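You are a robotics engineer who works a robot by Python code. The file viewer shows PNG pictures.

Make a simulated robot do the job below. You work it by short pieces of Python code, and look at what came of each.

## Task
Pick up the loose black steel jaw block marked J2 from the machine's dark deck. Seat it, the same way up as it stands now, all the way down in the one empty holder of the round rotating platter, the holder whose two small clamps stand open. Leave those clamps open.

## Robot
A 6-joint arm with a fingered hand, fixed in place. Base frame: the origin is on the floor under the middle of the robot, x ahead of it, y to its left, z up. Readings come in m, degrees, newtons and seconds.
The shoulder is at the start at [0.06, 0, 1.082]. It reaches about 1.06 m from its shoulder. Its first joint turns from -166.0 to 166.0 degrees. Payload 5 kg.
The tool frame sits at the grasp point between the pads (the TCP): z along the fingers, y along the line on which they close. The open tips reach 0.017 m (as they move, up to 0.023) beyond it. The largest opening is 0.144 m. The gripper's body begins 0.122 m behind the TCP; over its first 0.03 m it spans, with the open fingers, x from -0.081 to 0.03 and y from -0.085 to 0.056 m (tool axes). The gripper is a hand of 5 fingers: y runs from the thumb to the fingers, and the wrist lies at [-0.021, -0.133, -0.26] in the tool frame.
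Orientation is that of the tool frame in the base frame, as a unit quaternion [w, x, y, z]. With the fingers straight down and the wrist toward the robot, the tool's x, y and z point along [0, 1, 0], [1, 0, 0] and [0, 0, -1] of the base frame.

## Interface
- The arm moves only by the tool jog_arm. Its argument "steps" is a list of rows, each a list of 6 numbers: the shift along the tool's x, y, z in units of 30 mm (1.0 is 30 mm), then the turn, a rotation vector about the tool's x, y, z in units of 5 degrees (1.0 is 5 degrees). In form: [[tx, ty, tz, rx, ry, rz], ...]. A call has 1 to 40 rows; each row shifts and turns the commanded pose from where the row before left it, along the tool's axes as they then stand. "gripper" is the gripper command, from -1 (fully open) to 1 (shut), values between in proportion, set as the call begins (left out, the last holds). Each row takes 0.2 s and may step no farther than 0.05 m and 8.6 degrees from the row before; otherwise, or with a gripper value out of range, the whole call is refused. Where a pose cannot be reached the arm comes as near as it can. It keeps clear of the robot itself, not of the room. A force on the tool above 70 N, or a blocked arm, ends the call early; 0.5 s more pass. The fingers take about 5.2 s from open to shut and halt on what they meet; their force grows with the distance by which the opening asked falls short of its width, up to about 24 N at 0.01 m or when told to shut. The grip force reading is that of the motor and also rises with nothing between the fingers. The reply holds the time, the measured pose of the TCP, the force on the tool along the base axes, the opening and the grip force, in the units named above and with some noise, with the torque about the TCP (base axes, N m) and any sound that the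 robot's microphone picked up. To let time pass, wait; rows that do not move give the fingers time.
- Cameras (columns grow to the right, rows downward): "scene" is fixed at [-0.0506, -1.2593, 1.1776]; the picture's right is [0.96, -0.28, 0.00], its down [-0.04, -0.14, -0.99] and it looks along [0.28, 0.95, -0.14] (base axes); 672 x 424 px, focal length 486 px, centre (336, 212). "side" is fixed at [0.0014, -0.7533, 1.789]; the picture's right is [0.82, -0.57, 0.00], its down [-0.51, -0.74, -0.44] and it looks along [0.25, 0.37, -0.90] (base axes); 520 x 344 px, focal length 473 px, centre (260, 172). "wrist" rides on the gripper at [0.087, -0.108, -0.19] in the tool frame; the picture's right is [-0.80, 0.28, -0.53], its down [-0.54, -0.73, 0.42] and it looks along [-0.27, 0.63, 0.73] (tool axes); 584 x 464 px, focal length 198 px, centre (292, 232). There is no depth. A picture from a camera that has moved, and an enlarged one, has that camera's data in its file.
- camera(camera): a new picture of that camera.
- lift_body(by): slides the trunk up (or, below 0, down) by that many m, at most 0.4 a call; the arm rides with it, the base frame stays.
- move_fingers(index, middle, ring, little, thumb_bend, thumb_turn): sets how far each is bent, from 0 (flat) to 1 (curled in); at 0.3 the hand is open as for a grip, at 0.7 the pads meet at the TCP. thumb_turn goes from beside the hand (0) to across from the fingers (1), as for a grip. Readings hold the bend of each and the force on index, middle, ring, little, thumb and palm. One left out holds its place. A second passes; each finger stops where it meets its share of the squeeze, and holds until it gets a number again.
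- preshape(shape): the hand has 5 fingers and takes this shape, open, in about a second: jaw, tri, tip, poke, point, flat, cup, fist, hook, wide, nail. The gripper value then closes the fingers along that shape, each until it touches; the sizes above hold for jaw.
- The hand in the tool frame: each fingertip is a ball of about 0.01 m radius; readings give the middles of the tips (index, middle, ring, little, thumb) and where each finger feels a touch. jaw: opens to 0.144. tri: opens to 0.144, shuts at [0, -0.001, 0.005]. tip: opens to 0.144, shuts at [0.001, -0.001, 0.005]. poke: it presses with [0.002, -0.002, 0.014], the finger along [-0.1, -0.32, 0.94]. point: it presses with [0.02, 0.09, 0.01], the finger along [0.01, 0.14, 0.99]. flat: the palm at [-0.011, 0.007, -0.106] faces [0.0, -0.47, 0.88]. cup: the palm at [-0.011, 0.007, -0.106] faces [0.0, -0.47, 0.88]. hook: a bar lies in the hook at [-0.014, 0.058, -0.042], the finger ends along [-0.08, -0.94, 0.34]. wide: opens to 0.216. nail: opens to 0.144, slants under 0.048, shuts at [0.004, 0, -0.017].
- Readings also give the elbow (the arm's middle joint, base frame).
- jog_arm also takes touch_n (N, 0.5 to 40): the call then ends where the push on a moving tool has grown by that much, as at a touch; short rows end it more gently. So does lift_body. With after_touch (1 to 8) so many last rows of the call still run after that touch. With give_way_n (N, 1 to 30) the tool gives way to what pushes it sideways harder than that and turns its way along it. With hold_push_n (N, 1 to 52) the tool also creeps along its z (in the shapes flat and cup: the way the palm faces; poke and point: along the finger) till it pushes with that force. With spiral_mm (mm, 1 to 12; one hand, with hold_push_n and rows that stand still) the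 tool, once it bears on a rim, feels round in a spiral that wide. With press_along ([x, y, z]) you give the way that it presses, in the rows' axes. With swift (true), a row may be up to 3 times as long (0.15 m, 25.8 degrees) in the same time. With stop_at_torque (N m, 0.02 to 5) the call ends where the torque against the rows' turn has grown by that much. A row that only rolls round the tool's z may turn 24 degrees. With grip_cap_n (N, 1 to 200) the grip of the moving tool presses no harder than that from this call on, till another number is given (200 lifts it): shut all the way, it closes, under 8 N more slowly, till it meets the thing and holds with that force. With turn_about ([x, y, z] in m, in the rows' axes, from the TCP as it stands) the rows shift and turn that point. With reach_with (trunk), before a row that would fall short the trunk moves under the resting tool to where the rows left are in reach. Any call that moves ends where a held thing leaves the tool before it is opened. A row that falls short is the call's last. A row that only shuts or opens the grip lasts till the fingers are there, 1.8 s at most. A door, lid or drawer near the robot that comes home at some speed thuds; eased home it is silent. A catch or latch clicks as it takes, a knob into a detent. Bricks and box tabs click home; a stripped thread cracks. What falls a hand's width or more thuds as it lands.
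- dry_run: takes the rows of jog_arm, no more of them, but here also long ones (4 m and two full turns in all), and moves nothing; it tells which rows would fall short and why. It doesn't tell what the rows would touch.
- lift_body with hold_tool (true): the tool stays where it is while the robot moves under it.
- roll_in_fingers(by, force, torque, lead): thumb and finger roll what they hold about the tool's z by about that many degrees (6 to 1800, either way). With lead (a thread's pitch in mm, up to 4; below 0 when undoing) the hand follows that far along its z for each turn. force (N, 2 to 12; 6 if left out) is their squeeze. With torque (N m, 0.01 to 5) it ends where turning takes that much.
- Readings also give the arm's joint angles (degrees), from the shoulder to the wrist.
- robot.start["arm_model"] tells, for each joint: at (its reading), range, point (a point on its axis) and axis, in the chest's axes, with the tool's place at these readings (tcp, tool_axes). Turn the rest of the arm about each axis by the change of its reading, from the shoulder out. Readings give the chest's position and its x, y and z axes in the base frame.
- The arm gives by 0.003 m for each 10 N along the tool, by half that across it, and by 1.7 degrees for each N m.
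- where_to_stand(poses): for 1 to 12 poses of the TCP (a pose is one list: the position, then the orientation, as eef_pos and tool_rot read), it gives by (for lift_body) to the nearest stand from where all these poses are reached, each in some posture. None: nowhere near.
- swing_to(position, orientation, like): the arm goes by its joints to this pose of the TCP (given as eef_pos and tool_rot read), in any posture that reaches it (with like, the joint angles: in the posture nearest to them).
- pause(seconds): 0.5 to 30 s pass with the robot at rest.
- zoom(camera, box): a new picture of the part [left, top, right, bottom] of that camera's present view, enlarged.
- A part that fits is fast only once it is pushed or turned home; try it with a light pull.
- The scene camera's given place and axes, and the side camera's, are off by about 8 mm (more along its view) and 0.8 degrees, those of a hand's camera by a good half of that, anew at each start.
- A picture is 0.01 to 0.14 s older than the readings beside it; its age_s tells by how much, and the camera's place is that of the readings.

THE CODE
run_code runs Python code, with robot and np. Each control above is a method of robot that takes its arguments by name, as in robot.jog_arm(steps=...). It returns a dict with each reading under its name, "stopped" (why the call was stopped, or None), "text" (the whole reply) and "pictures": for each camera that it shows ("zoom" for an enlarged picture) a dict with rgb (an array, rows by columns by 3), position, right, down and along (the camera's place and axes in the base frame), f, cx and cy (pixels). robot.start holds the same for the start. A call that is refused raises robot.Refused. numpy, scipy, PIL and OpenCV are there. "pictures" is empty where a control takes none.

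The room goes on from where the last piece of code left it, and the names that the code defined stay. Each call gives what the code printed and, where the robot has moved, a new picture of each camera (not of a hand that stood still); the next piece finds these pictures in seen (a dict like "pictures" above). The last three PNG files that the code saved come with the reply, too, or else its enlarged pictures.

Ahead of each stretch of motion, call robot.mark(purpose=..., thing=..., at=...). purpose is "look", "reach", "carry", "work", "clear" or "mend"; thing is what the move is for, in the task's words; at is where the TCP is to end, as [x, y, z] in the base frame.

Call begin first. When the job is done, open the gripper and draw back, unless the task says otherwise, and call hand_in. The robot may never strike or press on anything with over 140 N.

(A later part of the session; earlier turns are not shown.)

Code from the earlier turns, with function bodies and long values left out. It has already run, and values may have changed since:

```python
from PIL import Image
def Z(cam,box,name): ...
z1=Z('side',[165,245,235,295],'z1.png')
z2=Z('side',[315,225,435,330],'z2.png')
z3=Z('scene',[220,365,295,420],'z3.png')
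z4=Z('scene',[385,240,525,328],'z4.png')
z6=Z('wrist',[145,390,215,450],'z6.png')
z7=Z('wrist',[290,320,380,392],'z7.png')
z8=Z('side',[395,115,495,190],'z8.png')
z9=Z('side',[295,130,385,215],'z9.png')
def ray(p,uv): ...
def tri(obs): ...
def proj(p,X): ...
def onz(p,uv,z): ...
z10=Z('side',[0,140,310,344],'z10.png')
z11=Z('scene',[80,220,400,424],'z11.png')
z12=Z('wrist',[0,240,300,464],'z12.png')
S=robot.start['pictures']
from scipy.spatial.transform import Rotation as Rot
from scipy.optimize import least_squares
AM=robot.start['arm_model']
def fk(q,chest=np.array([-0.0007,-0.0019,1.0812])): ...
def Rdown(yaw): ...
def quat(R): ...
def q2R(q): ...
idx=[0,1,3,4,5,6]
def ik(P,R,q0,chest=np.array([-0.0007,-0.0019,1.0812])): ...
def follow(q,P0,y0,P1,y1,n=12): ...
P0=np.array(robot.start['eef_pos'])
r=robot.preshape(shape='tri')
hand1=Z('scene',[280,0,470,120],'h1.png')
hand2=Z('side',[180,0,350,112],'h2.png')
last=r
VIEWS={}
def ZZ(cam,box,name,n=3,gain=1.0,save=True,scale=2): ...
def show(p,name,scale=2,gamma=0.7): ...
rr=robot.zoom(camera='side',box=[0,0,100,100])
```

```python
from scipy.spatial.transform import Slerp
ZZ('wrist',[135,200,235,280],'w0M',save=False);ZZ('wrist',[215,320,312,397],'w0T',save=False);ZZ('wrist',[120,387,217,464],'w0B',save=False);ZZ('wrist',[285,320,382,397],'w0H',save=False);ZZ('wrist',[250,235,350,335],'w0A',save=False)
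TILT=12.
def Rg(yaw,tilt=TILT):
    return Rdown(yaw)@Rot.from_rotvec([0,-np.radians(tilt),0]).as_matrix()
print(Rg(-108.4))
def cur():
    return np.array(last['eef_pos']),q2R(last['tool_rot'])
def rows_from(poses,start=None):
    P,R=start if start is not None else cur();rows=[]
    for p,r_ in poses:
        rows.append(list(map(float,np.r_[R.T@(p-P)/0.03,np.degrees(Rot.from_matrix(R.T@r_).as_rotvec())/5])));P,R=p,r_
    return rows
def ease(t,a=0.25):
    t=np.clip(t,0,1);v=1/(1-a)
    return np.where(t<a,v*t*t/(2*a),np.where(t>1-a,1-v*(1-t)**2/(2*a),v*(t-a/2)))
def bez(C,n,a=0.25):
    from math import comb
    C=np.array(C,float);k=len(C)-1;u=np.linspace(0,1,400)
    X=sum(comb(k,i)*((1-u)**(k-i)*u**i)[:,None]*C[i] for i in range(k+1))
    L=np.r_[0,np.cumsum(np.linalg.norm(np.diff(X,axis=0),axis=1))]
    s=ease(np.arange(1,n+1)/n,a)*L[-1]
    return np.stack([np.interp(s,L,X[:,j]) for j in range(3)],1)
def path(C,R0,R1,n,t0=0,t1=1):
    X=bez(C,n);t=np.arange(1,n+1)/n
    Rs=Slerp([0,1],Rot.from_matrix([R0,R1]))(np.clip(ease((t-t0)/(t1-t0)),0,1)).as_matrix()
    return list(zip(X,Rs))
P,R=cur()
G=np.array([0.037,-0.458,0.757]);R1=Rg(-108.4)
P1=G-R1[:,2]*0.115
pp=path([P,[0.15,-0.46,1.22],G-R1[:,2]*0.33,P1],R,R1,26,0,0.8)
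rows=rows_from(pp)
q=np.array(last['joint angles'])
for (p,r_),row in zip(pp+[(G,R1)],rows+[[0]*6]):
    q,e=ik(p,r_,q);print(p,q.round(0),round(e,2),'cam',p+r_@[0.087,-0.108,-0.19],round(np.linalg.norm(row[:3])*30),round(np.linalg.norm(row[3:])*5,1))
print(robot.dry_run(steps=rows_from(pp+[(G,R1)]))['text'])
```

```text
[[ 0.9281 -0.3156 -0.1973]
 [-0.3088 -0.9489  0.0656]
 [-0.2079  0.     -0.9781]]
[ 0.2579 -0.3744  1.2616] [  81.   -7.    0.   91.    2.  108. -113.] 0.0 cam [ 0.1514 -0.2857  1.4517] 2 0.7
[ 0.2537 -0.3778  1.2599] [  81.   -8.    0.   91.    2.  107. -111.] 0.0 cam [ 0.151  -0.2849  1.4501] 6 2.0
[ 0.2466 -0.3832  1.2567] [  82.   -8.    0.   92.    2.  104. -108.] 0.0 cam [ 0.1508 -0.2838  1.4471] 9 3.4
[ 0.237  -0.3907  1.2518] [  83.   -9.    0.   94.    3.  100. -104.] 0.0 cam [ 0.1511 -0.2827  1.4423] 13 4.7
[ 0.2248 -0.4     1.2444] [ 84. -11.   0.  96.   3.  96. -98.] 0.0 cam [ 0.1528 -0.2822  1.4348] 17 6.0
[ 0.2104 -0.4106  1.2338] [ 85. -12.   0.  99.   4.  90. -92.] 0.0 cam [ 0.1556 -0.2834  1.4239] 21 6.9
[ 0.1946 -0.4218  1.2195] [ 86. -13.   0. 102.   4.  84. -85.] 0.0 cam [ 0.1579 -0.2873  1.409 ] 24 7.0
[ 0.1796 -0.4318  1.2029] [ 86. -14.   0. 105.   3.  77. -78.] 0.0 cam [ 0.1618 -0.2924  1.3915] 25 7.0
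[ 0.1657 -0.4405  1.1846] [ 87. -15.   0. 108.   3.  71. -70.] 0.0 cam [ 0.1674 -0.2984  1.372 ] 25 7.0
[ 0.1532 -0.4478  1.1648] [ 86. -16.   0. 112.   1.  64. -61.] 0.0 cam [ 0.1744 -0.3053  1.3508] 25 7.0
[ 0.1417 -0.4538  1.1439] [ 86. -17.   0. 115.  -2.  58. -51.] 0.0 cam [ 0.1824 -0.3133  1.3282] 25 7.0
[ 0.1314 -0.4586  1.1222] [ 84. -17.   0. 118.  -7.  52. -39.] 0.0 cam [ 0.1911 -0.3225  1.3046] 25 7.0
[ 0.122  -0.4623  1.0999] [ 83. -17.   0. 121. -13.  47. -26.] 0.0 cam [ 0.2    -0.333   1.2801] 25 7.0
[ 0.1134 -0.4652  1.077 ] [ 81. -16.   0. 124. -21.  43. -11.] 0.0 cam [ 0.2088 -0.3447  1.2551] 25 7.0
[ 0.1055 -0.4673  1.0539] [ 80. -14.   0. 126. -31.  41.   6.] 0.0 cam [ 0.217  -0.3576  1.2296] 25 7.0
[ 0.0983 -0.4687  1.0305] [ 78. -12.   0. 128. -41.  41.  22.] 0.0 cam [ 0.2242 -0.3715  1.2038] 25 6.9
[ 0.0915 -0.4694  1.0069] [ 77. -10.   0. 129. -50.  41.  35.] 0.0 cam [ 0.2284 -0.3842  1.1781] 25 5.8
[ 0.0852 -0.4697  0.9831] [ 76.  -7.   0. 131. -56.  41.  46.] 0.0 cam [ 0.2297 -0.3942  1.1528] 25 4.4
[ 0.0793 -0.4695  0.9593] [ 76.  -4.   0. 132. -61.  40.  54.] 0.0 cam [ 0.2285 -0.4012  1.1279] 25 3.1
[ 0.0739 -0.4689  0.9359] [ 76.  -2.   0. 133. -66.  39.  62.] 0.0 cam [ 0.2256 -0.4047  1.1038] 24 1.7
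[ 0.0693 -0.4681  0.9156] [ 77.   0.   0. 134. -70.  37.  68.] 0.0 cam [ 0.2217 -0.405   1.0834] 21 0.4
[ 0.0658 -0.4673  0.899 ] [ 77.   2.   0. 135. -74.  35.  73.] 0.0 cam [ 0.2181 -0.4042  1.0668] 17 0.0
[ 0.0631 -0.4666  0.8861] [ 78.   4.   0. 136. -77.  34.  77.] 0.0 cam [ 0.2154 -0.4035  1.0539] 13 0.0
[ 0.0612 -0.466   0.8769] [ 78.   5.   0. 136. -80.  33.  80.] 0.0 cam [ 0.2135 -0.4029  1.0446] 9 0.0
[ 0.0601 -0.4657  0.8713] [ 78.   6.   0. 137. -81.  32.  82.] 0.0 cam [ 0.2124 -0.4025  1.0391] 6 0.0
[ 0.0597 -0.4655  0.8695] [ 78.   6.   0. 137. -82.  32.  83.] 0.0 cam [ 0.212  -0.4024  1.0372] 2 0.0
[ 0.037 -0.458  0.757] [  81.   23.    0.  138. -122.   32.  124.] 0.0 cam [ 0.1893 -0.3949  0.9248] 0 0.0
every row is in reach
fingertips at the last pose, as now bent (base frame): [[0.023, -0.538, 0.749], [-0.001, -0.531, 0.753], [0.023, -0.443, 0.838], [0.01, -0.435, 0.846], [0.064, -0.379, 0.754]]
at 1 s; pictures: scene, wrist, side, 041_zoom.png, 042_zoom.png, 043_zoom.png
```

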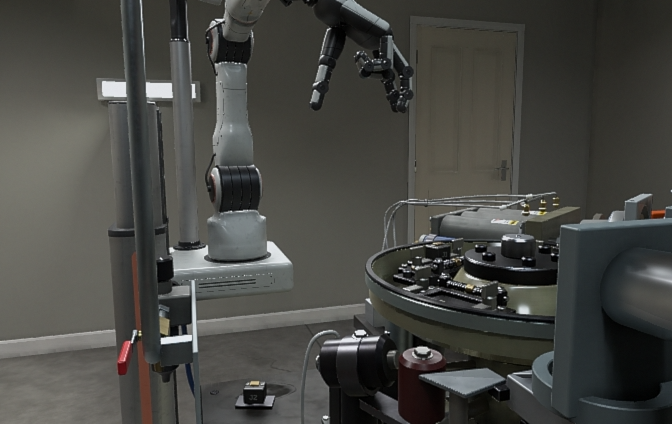

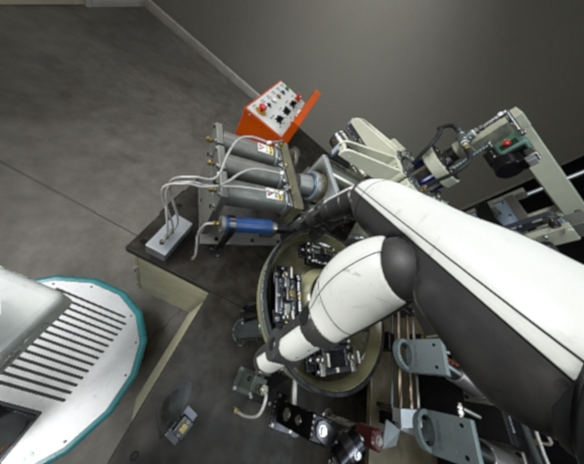

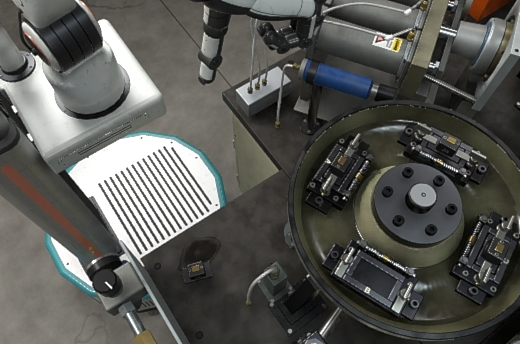

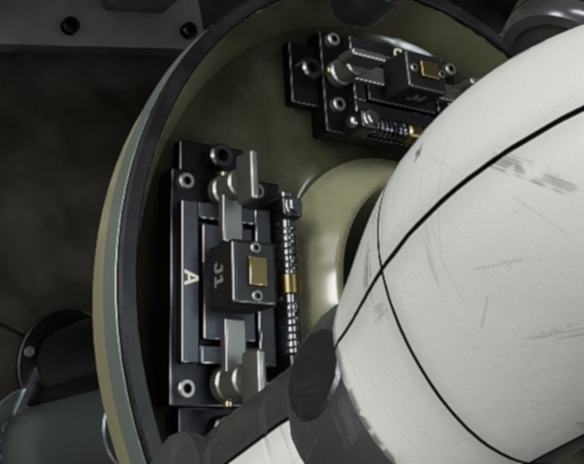

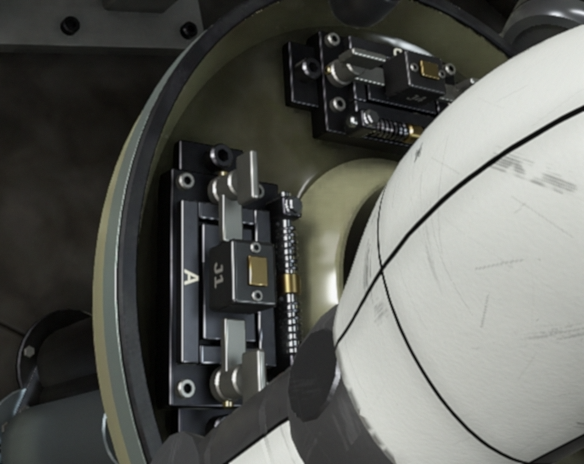

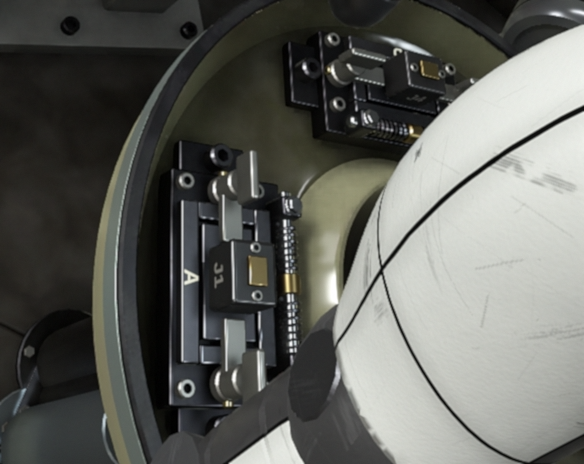

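```python
robot.mark(purpose='reach',thing='black steel jaw block J2',at=G.tolist())
last=robot.jog_arm(steps=rows,gripper=0.05);print(last['text'])
CMD=pp[-1]
print(CMD[0],quat(CMD[1]))
```

```text
time_s: 6.8
eef_pos: [0.0598, -0.4649, 0.8691]
tool_rot: [-0.019, 0.982, -0.156, -0.104]
force: [0.0, 0.2, -0.3]
wrist_torque: [-0.01, -0.02, 0.01]
opening: 0.0685
gripper_force: 0.2
shape: tri
bend: [0.51, 0.51, 0.95, 0.96, 0.51, 1.0]
finger forces: [0.0, 0.0, 0.0, 0.0, 0.0, 0.0]
fingertips: [[0.012, 0.0435, 0.0059], [-0.0133, 0.044, 0.0053], [-0.0352, -0.0104, -0.0786], [-0.0524, -0.0118, -0.0877], [-0.0008, -0.0447, 0.0043]]
joint angles: [78.0, 6.1, 0.0, 136.3, -81.6, 32.1, 82.2]
elbow: [0.0765, -0.0714, 1.4301]
joints allow a turn about the tool's z of: [180.0, -20.0]
trunk travel left (down, up): [-0.491, 0.099]
chest position: [-0.0009, -0.0021, 1.0811]
chest axes: [[1.0, 0.0, 0.0003], [0.0, 1.0, 0.0007], [-0.0003, -0.0007, 1.0]]
[ 0.0597 -0.4655  0.8695] [np.float64(-0.016712134854834772), np.float64(0.9817286293271461), np.float64(-0.1590053418170144), np.float64(-0.10318383682385045)]
at 7 s; pictures: scene, wrist, side
```

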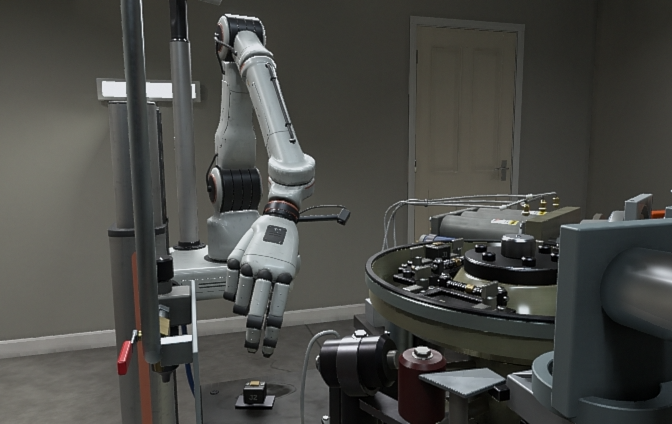

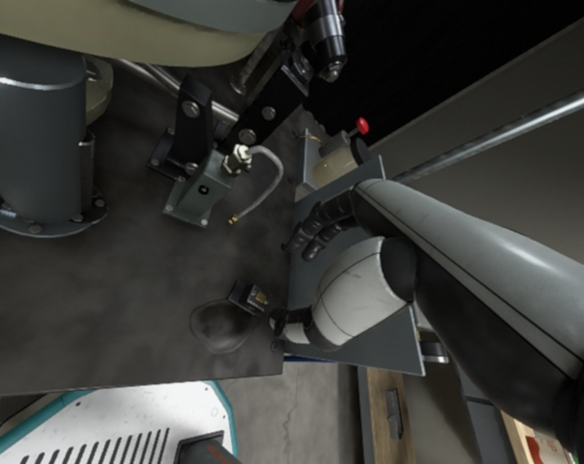

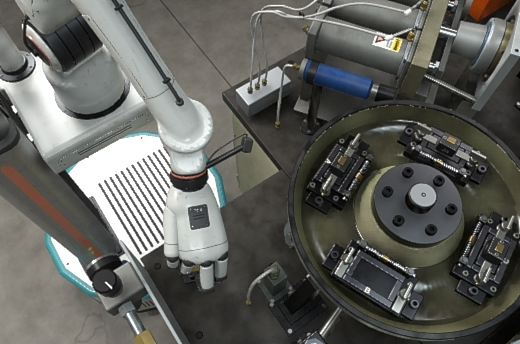

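```python
ZZ('wrist',[215,270,312,347],'w1B');ZZ('scene',[175,310,345,417],'c1B');ZZ('side',[150,240,250,306],'s1B')
ZZ('wrist',[260,195,357,272],'w1F',save=False)
P,R=cur()
tipsW=P+np.array(last['fingertips'])@R.T
for n in ['w1B','c1B','s1B','w1F']:
    print(n,(proj(VIEWS[n],tipsW[[0,1,4]])*2).round(0))
```

```text
w1B [[ 919. -321.]
 [1105. -207.]
 [ 755.  531.]]
c1B [[750. 245.]
 [629. 217.]
 [761.  68.]]
s1B [[652. 369.]
 [524. 401.]
 [481. -46.]]
w1F [[ 377.  582.]
 [ 563.  696.]
 [ 214. 1434.]]
at 7 s; pictures: w1B.png, c1B.png, s1B.png
```

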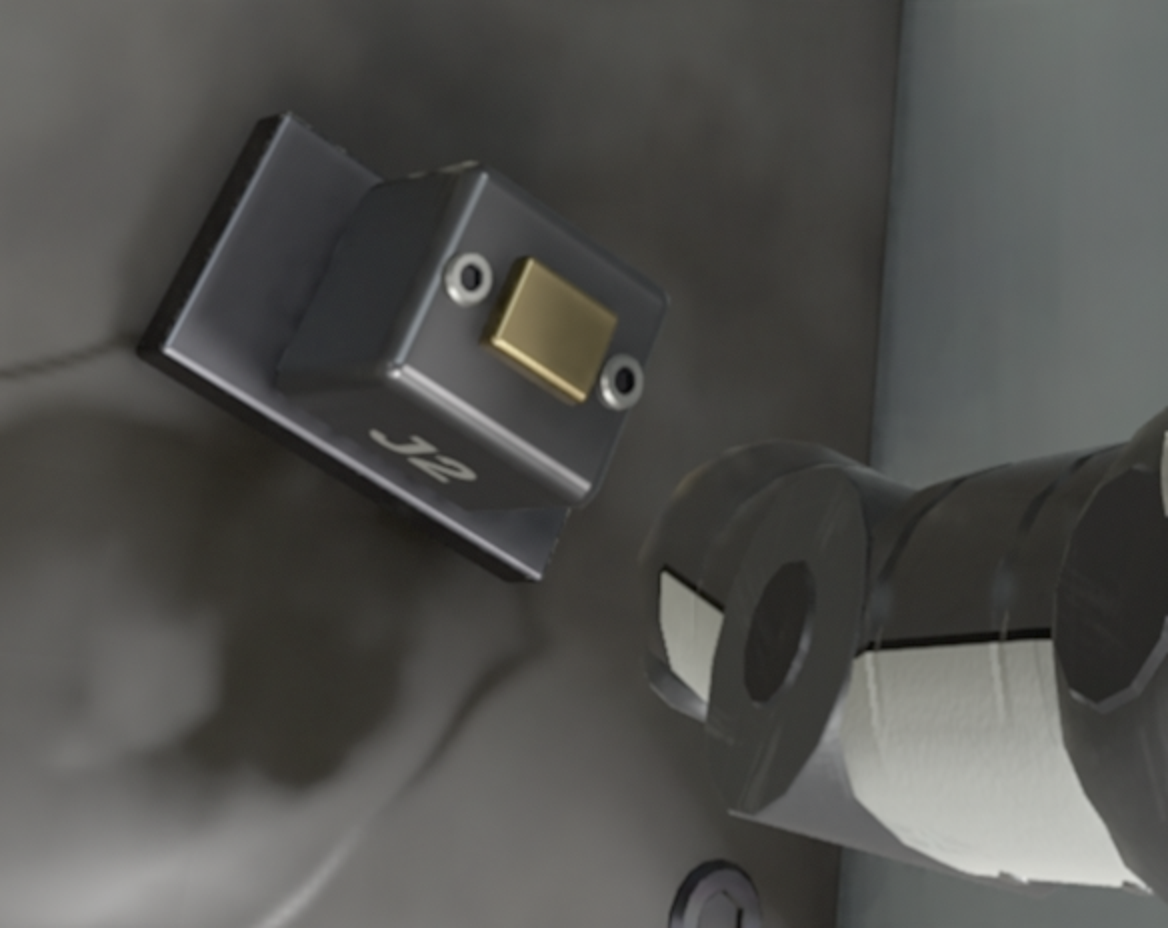

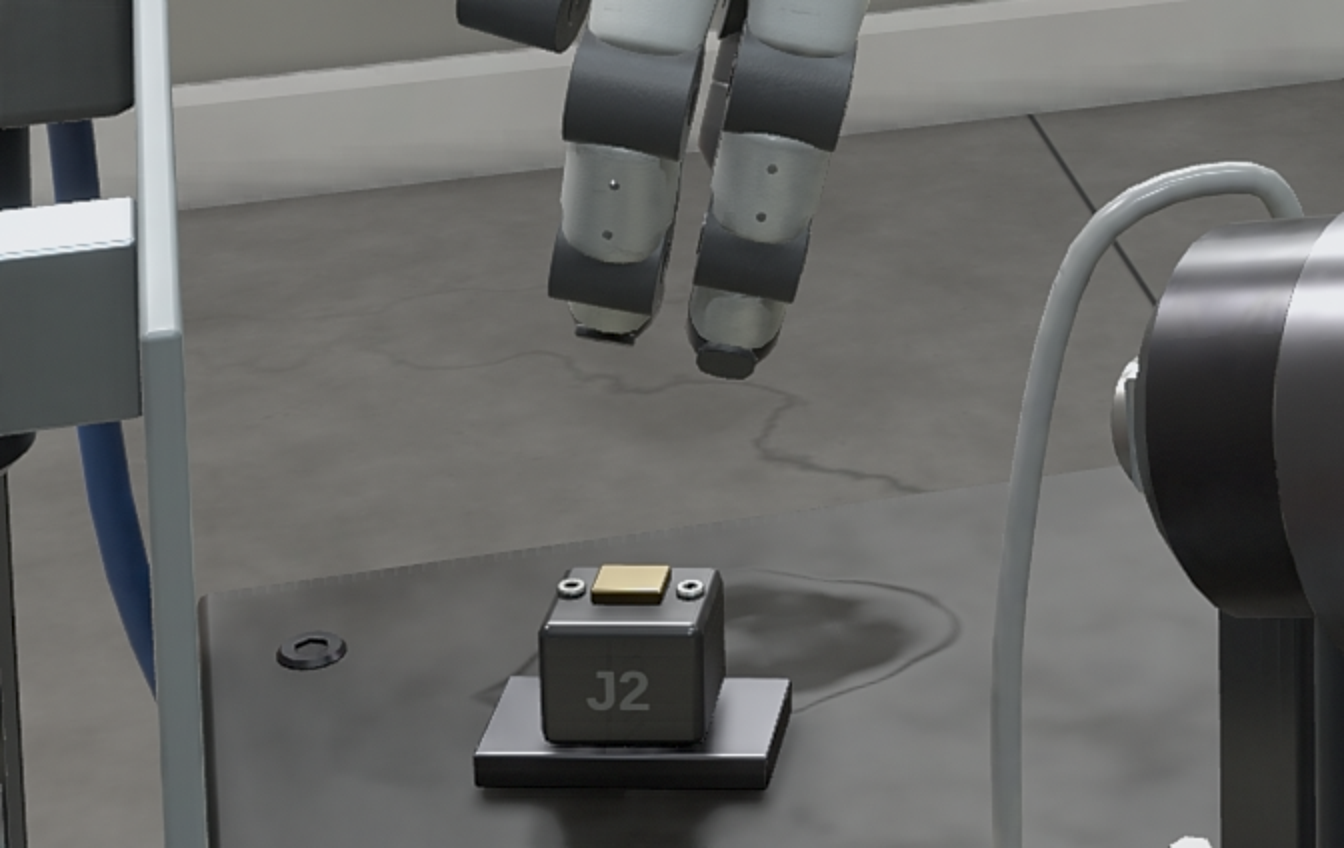

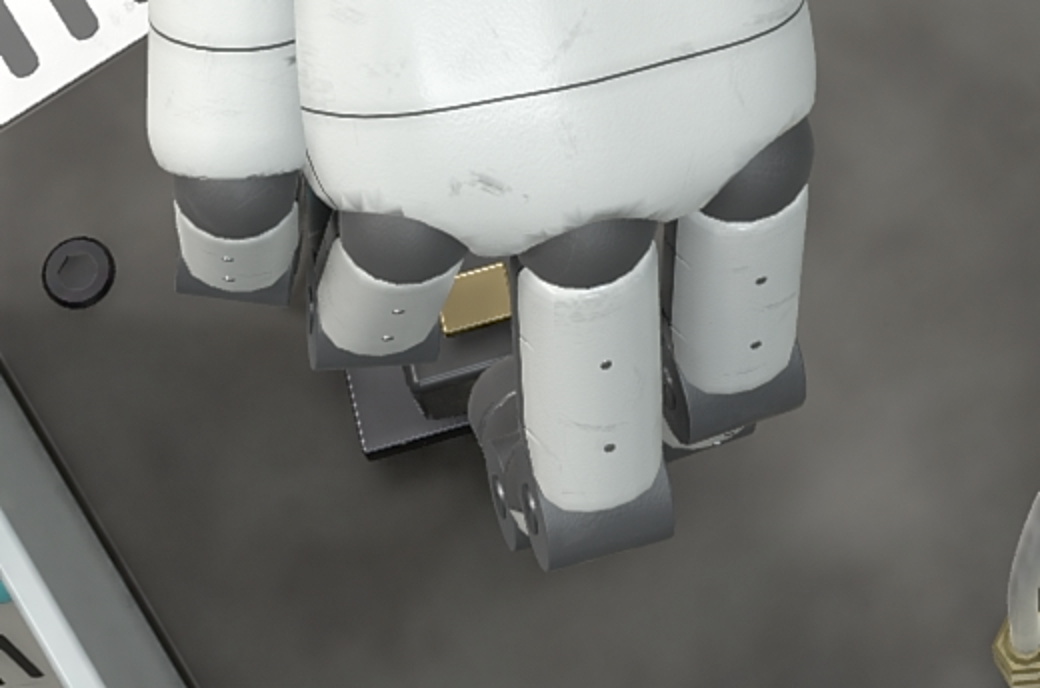

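```python
tips1=tipsW.copy()
tips0=np.array(r['eef_pos'])+np.array(r['fingertips'])@q2R(r['tool_rot']).T
print(proj(hand1,tips0),proj(hand2,tips0),proj(VIEWS['w0T'],tips0[4])*2)
show(VIEWS['w1F'],'w1F');show(VIEWS['w0T'],'w0T');show(VIEWS['w0M'],'w0M')
```

```text
[[423.3831 358.9212]
 [442.5011 358.928 ]
 [297.8512 182.8808]
 [302.1463 170.304 ]
 [142.2714 346.4298]] [[360.1985  64.0666]
 [390.7173  96.7659]
 [265.5393  87.4566]
 [280.9366 108.9364]
 [ 87.9053 231.6412]] [569.465  380.6276]
at 7 s; pictures: w1F.png, w0T.png, w0M.png
```

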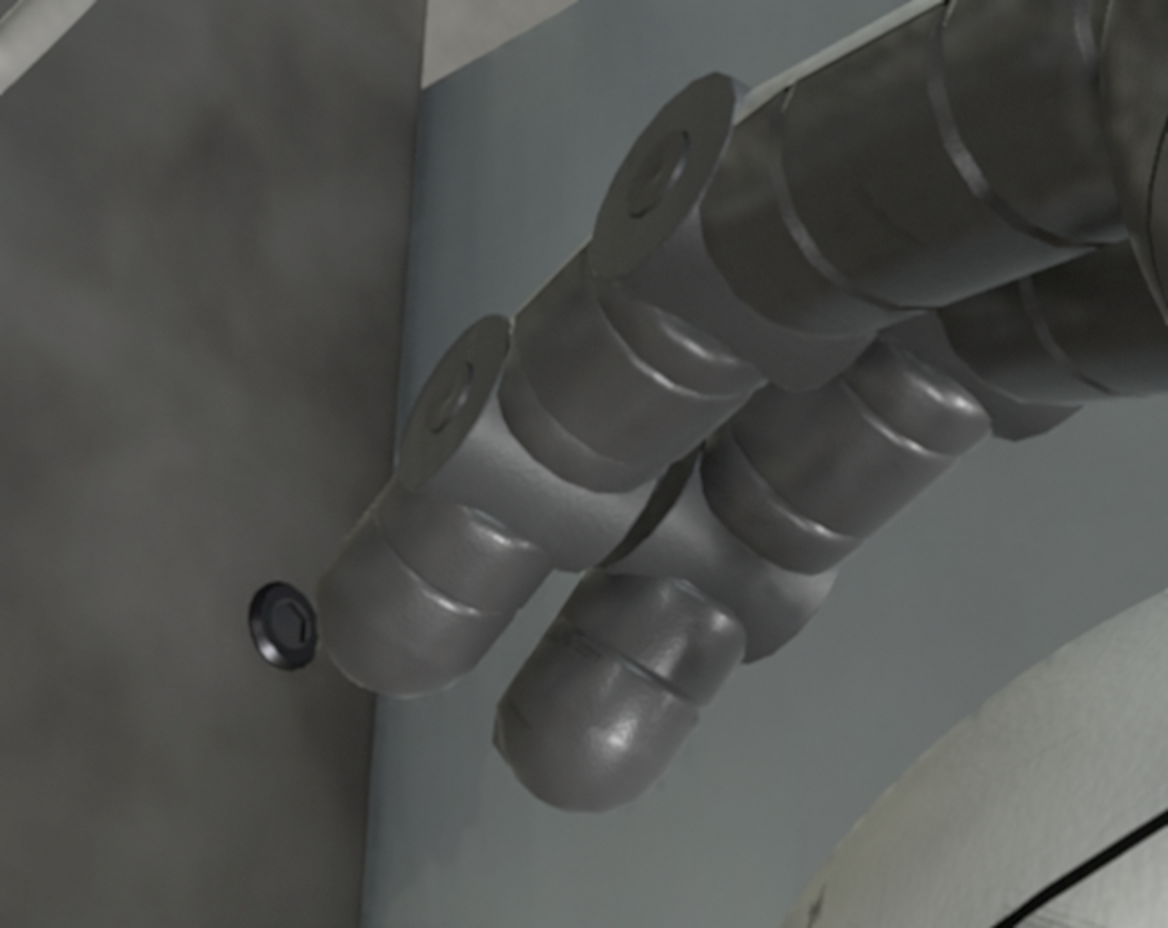

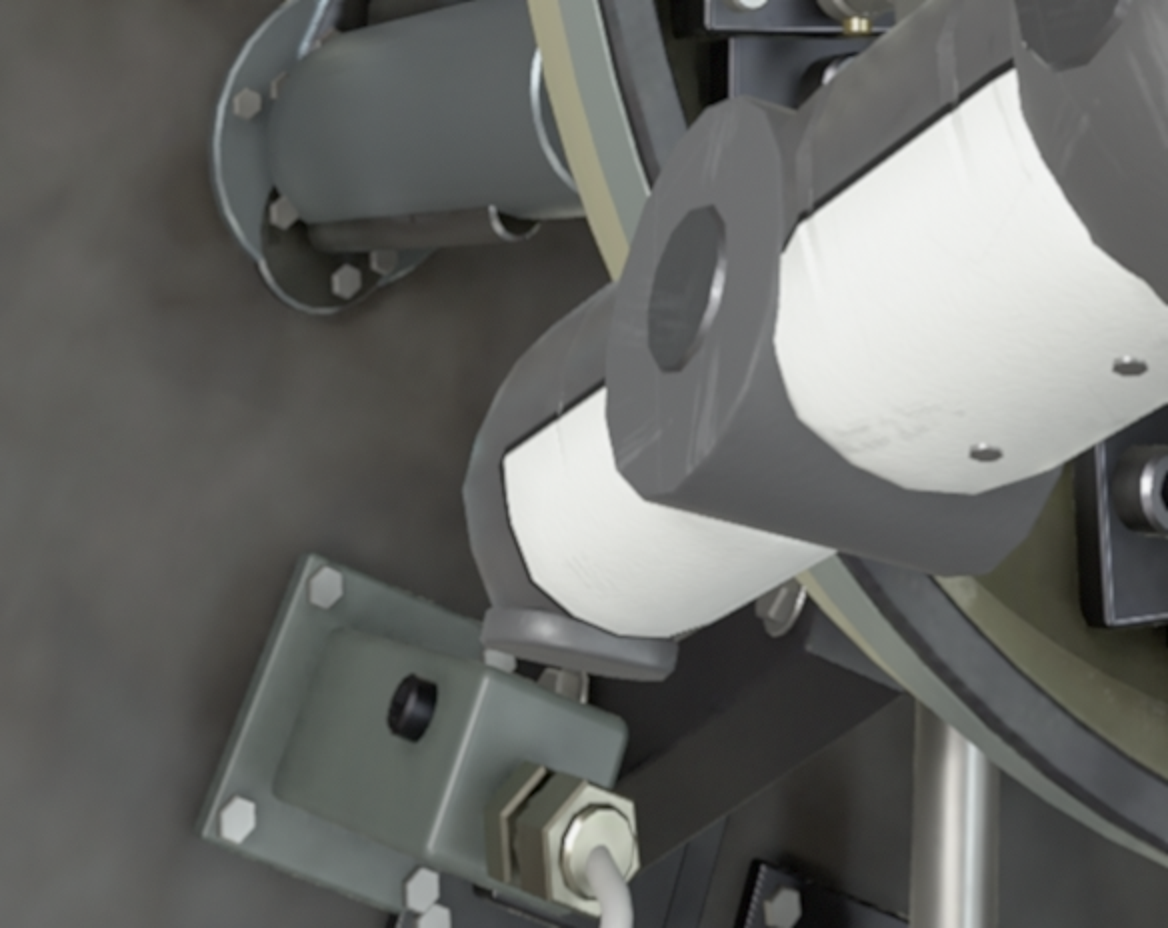

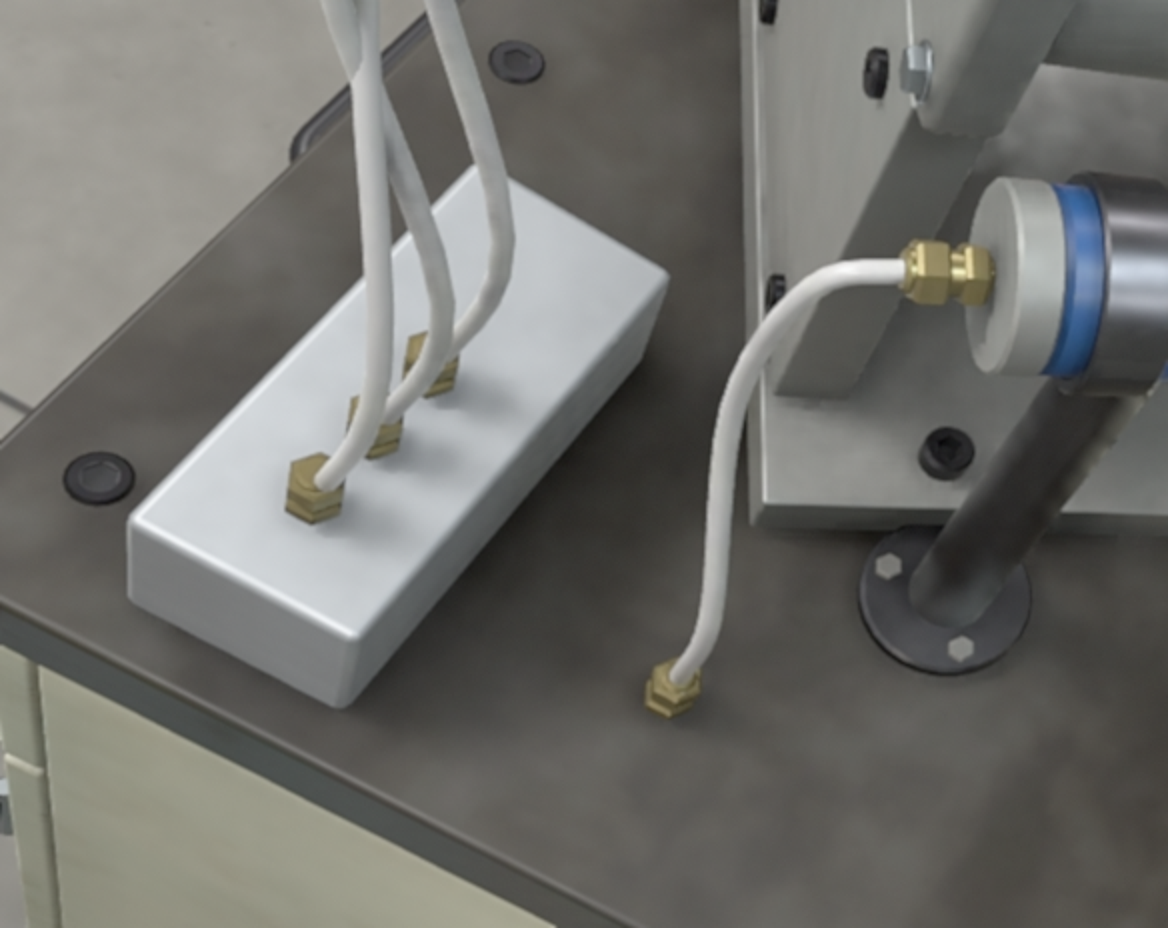

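```python
ZZ('wrist',[140,130,280,241],'w1G');ZZ('side',[235,255,335,340],'s1G');show(VIEWS['w0H'],'w0H')
```

```text
at 7 s; pictures: w1G.png, s1G.png, w0H.png
```

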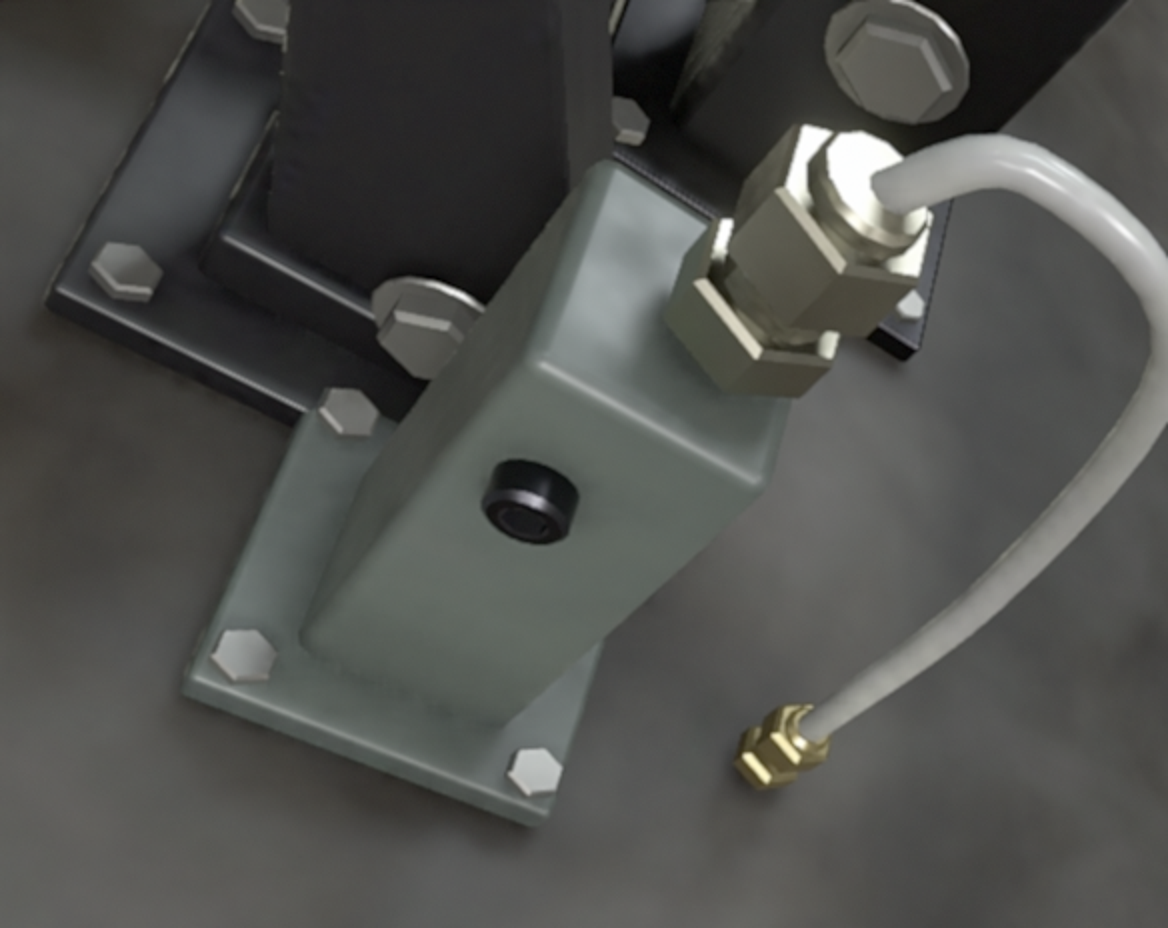

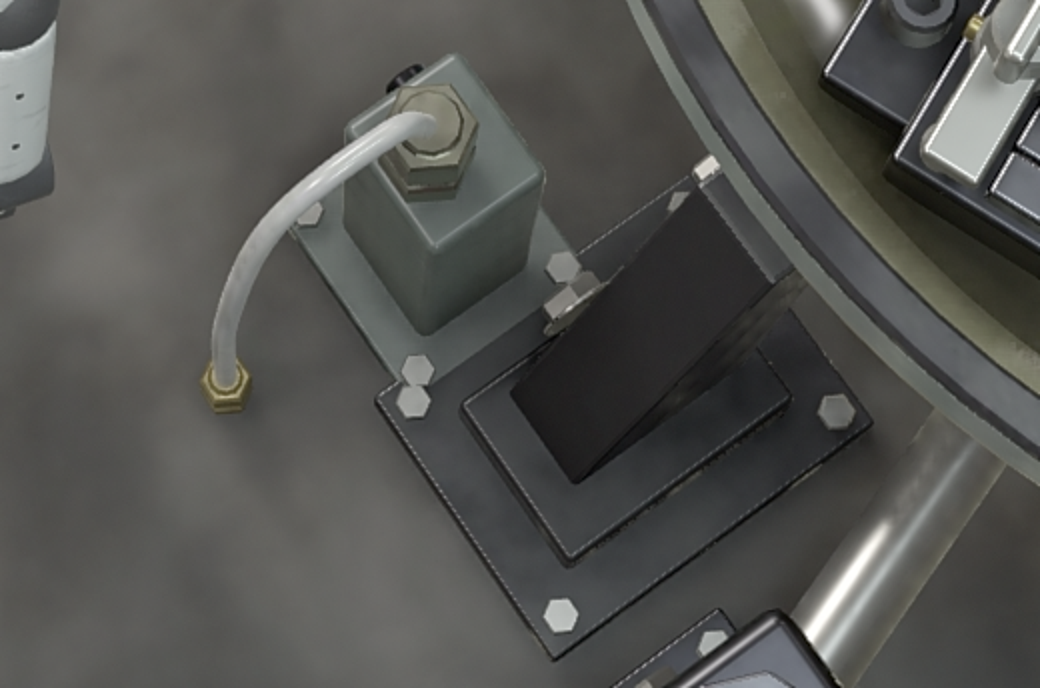

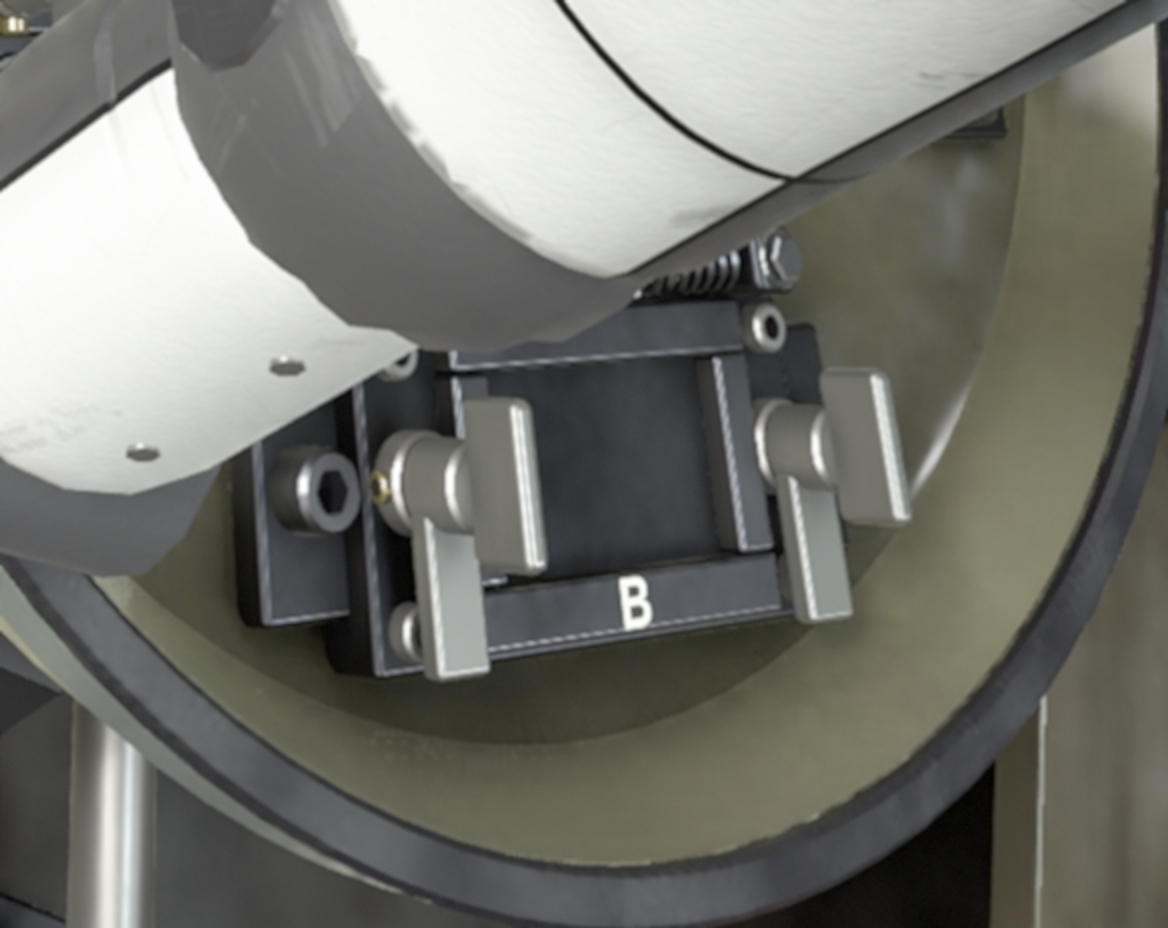

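```python
for n,p,c in [('z1',z1,'side'),('z2',z2,'side'),('z3',z3,'scene'),('z4',z4,'scene'),('z6',z6,'wrist'),('z7',z7,'wrist'),('z8',z8,'side'),('z9',z9,'side'),('z12',z12,'wrist'),('z10',z10,'side'),('h1',hand1,'scene'),('h2',hand2,'side')]:
    p=dict(p);p['cam']=c;VIEWS[n]=p
OBS=[]
def add(view,scale,sig=1.5,**kw):
    for k,uv in kw.items(): OBS.append((view,k,np.array(uv)/scale,sig))
add('z1',1,sL=(190,175),sR=(271,152),fBL=(136,167),fBR=(326,114),fFR=(350,209),fFL=(158,264))
add('z3',1,sL=(258,146),sR=(373,147),fBL=(197,236),fBR=(472,237),fFR=(449,314),fFL=(162,311))
add('z6',1,sL=(279,349),sR=(355,246),fBL=(174,351),fBR=(355,121),fFR=(424,191),fFL=(248,427))
add('w1B',2,sR=(470,277),sL=(624,381),fFR=(288,113),fBR=(162,351),fBL=(541,579),db=(720,915))
add('c1B',2,sL=(571,585),sR=(690,586),fBL=(510,677),fBR=(792,680),fFR=(769,758),fFL=(474,754),db=(312,646))
add('s1B',2,db=(77,271));add('z12',1,db=(261,447));add('z10',1,db2=(334,328));add('w1F',2,db2=(288,625))
add('w0T',2,g1=(326,587),g2=(238,819),g3=(422,889))
add('w1G',2,g1=(245,654),g2=(536,771),g4=(349,411),he=(812,728))
add('s1G',2,g2=(305,211),g3=(417,369),g4=(562,266),he=(226,378))
add('w0H',2,bs=(331,491),scR=(768,327),hexR=(785,258),B=(636,603),pRi=(714,358),pRo=(740,551))
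add('sH',2,bs=(22,92),hexR=(929,283),B=(412,511),pRi=(773,396),pRo=(657,614),pLi=(340,130),pLo=(219,343))
add('cH',2,hexL=(483,222),hexR=(1152,385),scR=(1162,620),scL=(323,386),pLi=(440,419),pLo=(228,485))
add('z2',1,hexL=(220,60),scR=(374,196),scL=(181,78))
add('w0M',2,2,m1=(133,520),m2=(352,640),mf=(905,272),mb=(516,60));add('h2',1,m1=(172,274),m2=(206,315),mf=(345,203),mb=(339,190))
add('w0A',1,j1=(258,271),j4=(429,69),A=(191,276));add('z9',1,j1=(269,123),A=(211,126));add('z8',1,j4=(291,114));add('z4',1,j1=(255,17))
KNOWN={'i1':tips1[0],'m1_':tips1[1],'i0':tips0[0],'m0':tips0[1],'t0':tips0[4]}
add('w1F',2,4,i1=(408,607),m1_=(586,722));add('c1B',2,2.5,i1=(735,320),m1_=(612,291));add('h1',1,2.5,m0=(431,377),i0=(411,377),t0=(129,368));add('h2',1,4,t0=(84,233))
CAMS=['scene','side','wrist'];CORR={c:np.zeros(6) for c in CAMS}
def fix(p,corr=None,extra=None):
    c=(corr or CORR)[p['cam']].copy()
    if extra is not None: c=c+extra
    A=np.stack([p['right'],p['down'],p['along']],1);A2=A@Rot.from_rotvec(c[3:]).as_matrix()
    q=dict(p);q['position']=p['position']+A@c[:3];q['right'],q['down'],q['along']=A2.T;return q
def grp(v): return {'z6':'ws','z7':'ws','z12':'ws'}.get(v,v[:2]) if VIEWS[v]['cam']=='wrist' else None
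def BA(verbose=True):
    global CORR,PT,EXTRA
    names=sorted({k for _,k,_,_ in OBS if k not in KNOWN})
    names=[n for n in names if sum(k==n for _,k,_,_ in OBS)>1]
    obs=[o for o in OBS if o[1] in names or o[1] in KNOWN]
    gs=sorted({grp(v) for v,_,_,_ in obs if grp(v)})
    X0=np.array([tri([(fix(VIEWS[v]),uv) for v,k,uv,_ in obs if k==n])[0] for n in names])
    def un(x):
        return {c:x[6*i:6*i+6] for i,c in enumerate(CAMS)},{g:x[18+6*i:24+6*i] for i,g in enumerate(gs)},{**dict(zip(names,x[18+6*len(gs):].reshape(-1,3))),**KNOWN}
    def f(x):
        co,ex,pt=un(x);fv={v:fix(VIEWS[v],co,ex.get(grp(v))) for v in {o[0] for o in obs}}
        res=[(proj(fv[v],pt[k])-uv)/s for v,k,uv,s in obs]
        for c in CAMS: res.append(co[c]/(np.array([.006,.006,.01,.012,.012,.012])*(0.6 if c=='wrist' else 1)))
        for g in gs: res.append(ex[g]/np.array([.0004]*3+[.001]*3))
        return np.concatenate(res)
    s=least_squares(f,np.r_[np.concatenate([CORR[c] for c in CAMS]),np.zeros(6*len(gs)),X0.ravel()],loss='soft_l1',x_scale=0.001)
    CORR,EXTRA,PT=un(s.x);res=f(s.x)
    sd=np.sqrt(np.diag(np.linalg.inv(s.jac.T@s.jac)))[18+6*len(gs):].reshape(-1,3)
    print('rms',np.sqrt(np.mean(res**2)))
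    for c in CAMS: print(c,CORR[c][:3]*1000,np.degrees(CORR[c][3:]))
    for g in gs: print(g,EXTRA[g][:3]*1000,np.degrees(EXTRA[g][3:]))
    for i,o in enumerate(obs):
        if np.linalg.norm(res[2*i:2*i+2])>1.8: print('big',o[:2],res[2*i:2*i+2]*o[3])
    if verbose:
        for n,d in zip(names,sd): print(n,PT[n],(d*1000).round(1))
BA()
```

```text
rms 0.38007284777899264
scene [-3.133  -2.2913  8.2188] [0.6227 0.5115 0.5354]
side [-0.5749  1.1466  4.6272] [0.0812 0.1113 0.2139]
wrist [-2.7351 -2.6359  2.2568] [ 0.1073 -0.0147  0.1186]
w0 [ 0.0085 -0.1784  0.1105] [ 0.0907  0.0156 -0.0043]
w1 [0.0709 0.0891 0.0373] [-0.0175  0.0149 -0.0028]
ws [-0.109   0.0501 -0.1426] [-0.0348 -0.0347  0.0095]
A [ 0.3491 -0.4813  0.9849] [1.2 1.2 2. ]
B [ 0.2506 -0.711   0.9837] [1.3 1.2 1.4]
bs [ 0.2455 -0.631   0.9784] [1.  1.  1.4]
db [-0.0246 -0.3898  0.7432] [0.9 0.8 1.1]
db2 [-0.0247 -0.5676  0.7433] [1.7 1.2 2. ]
fBL [ 0.0162 -0.4285  0.7489] [0.7 0.6 0.9]
fBR [ 0.0758 -0.4483  0.7489] [0.6 0.6 0.9]
fFL [ 0.0056 -0.4594  0.7489] [0.7 0.7 0.9]
fFR [ 0.0653 -0.4796  0.7488] [0.7 0.6 0.9]
g1 [ 0.1883 -0.5491  0.7506] [1.  2.8 5.6]
g2 [ 0.1402 -0.5481  0.7522] [0.9 0.9 1.5]
g3 [ 0.1401 -0.5995  0.7532] [1.1 1.  2.2]
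g4 [ 0.1883 -0.5997  0.7531] [1.1 1.1 1.5]
he [ 0.0963 -0.5741  0.7628] [1.  0.9 1.4]
hexL [ 0.2924 -0.6467  1.    ] [1.2 1.4 1. ]
hexR [ 0.3267 -0.7293  0.9997] [1.4 1.3 1.2]
j1 [ 0.3584 -0.5053  1.0136] [0.9 1.2 0.9]
j4 [ 0.5559 -0.5891  1.0138] [1.8 1.9 2.2]
m1 [ 0.3662 -0.1224  0.7979] [2.7 2.7 6.6]
m2 [ 0.3606 -0.1813  0.8124] [2.4 2.2 5.7]
mb [ 0.5651 -0.0949  0.7407] [4.8 3.9 8.6]
mf [ 0.4437 -0.2443  0.959 ] [2.4 1.8 3.8]
pLi [ 0.2787 -0.6625  0.9816] [1.1 1.2 1. ]
pLo [ 0.2442 -0.6766  0.9811] [1.1 1.2 1.1]
pRi [ 0.3047 -0.7281  0.9813] [1.4 1.3 1.5]
pRo [ 0.2701 -0.7417  0.9814] [1.4 1.2 1.5]
sL [ 0.0283 -0.4499  0.7791] [0.6 0.6 0.8]
sR [ 0.0529 -0.4581  0.779 ] [0.6 0.6 0.8]
scL [ 0.2756 -0.6393  0.9794] [1.1 1.3 1. ]
scR [ 0.3173 -0.7454  0.9796] [1.4 1.3 1.2]
at 7 s; pictures: none, as the robot has not moved
```

```python
BC=np.array([0.0407,-0.4540,0.7662]);R1=Rg(-108.5)
G=BC-R1@np.array([-0.0007,-0.0006,0.0055])
print(G)
P,R=cur()
pp=path([P,G-R1[:,2]*0.05,G],R,R1,9,0,0.6)
robot.mark(purpose='reach',thing='black steel jaw block J2',at=G.tolist())
last=robot.jog_arm(steps=rows_from(pp),gripper=0.3);print(last['text'])
print(np.array(quat(R1)))
ZZ('wrist',[225,235,345,330],'w2B');ZZ('scene',[185,336,325,424],'c2B')
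```

```text
[ 0.0422 -0.4551  0.7714]
time_s: 9.0
eef_pos: [0.0438, -0.4565, 0.7712]
tool_rot: [-0.016, 0.981, -0.162, -0.104]
force: [-0.8, 0.6, 0.1]
wrist_torque: [0.01, -0.05, 0.0]
opening: 0.0516
gripper_force: 0.2
shape: tri
bend: [0.56, 0.56, 0.95, 0.96, 0.56, 1.0]
finger forces: [0.1, 0.1, 0.1, 0.1, 0.1, 0.1]
fingertips: [[0.0114, 0.0352, 0.0048], [-0.0125, 0.0351, 0.0043], [-0.0357, -0.0097, -0.0782], [-0.051, -0.0118, -0.0883], [-0.0001, -0.0368, 0.0038]]
joint angles: [80.1, 20.7, 0.0, 138.4, -116.4, 31.6, 119.8]
elbow: [0.0872, -0.1578, 1.4]
joints allow a turn about the tool's z of: [180.0, -20.0]
trunk travel left (down, up): [-0.491, 0.099]
chest position: [-0.0009, -0.0023, 1.0811]
chest axes: [[1.0, 0.0, 0.0003], [0.0, 1.0, 0.0009], [-0.0003, -0.0009, 1.0]]
[-0.0168  0.9816 -0.1599 -0.1032]
at 9 s; pictures: scene, wrist, side, w2B.png, c2B.png
```

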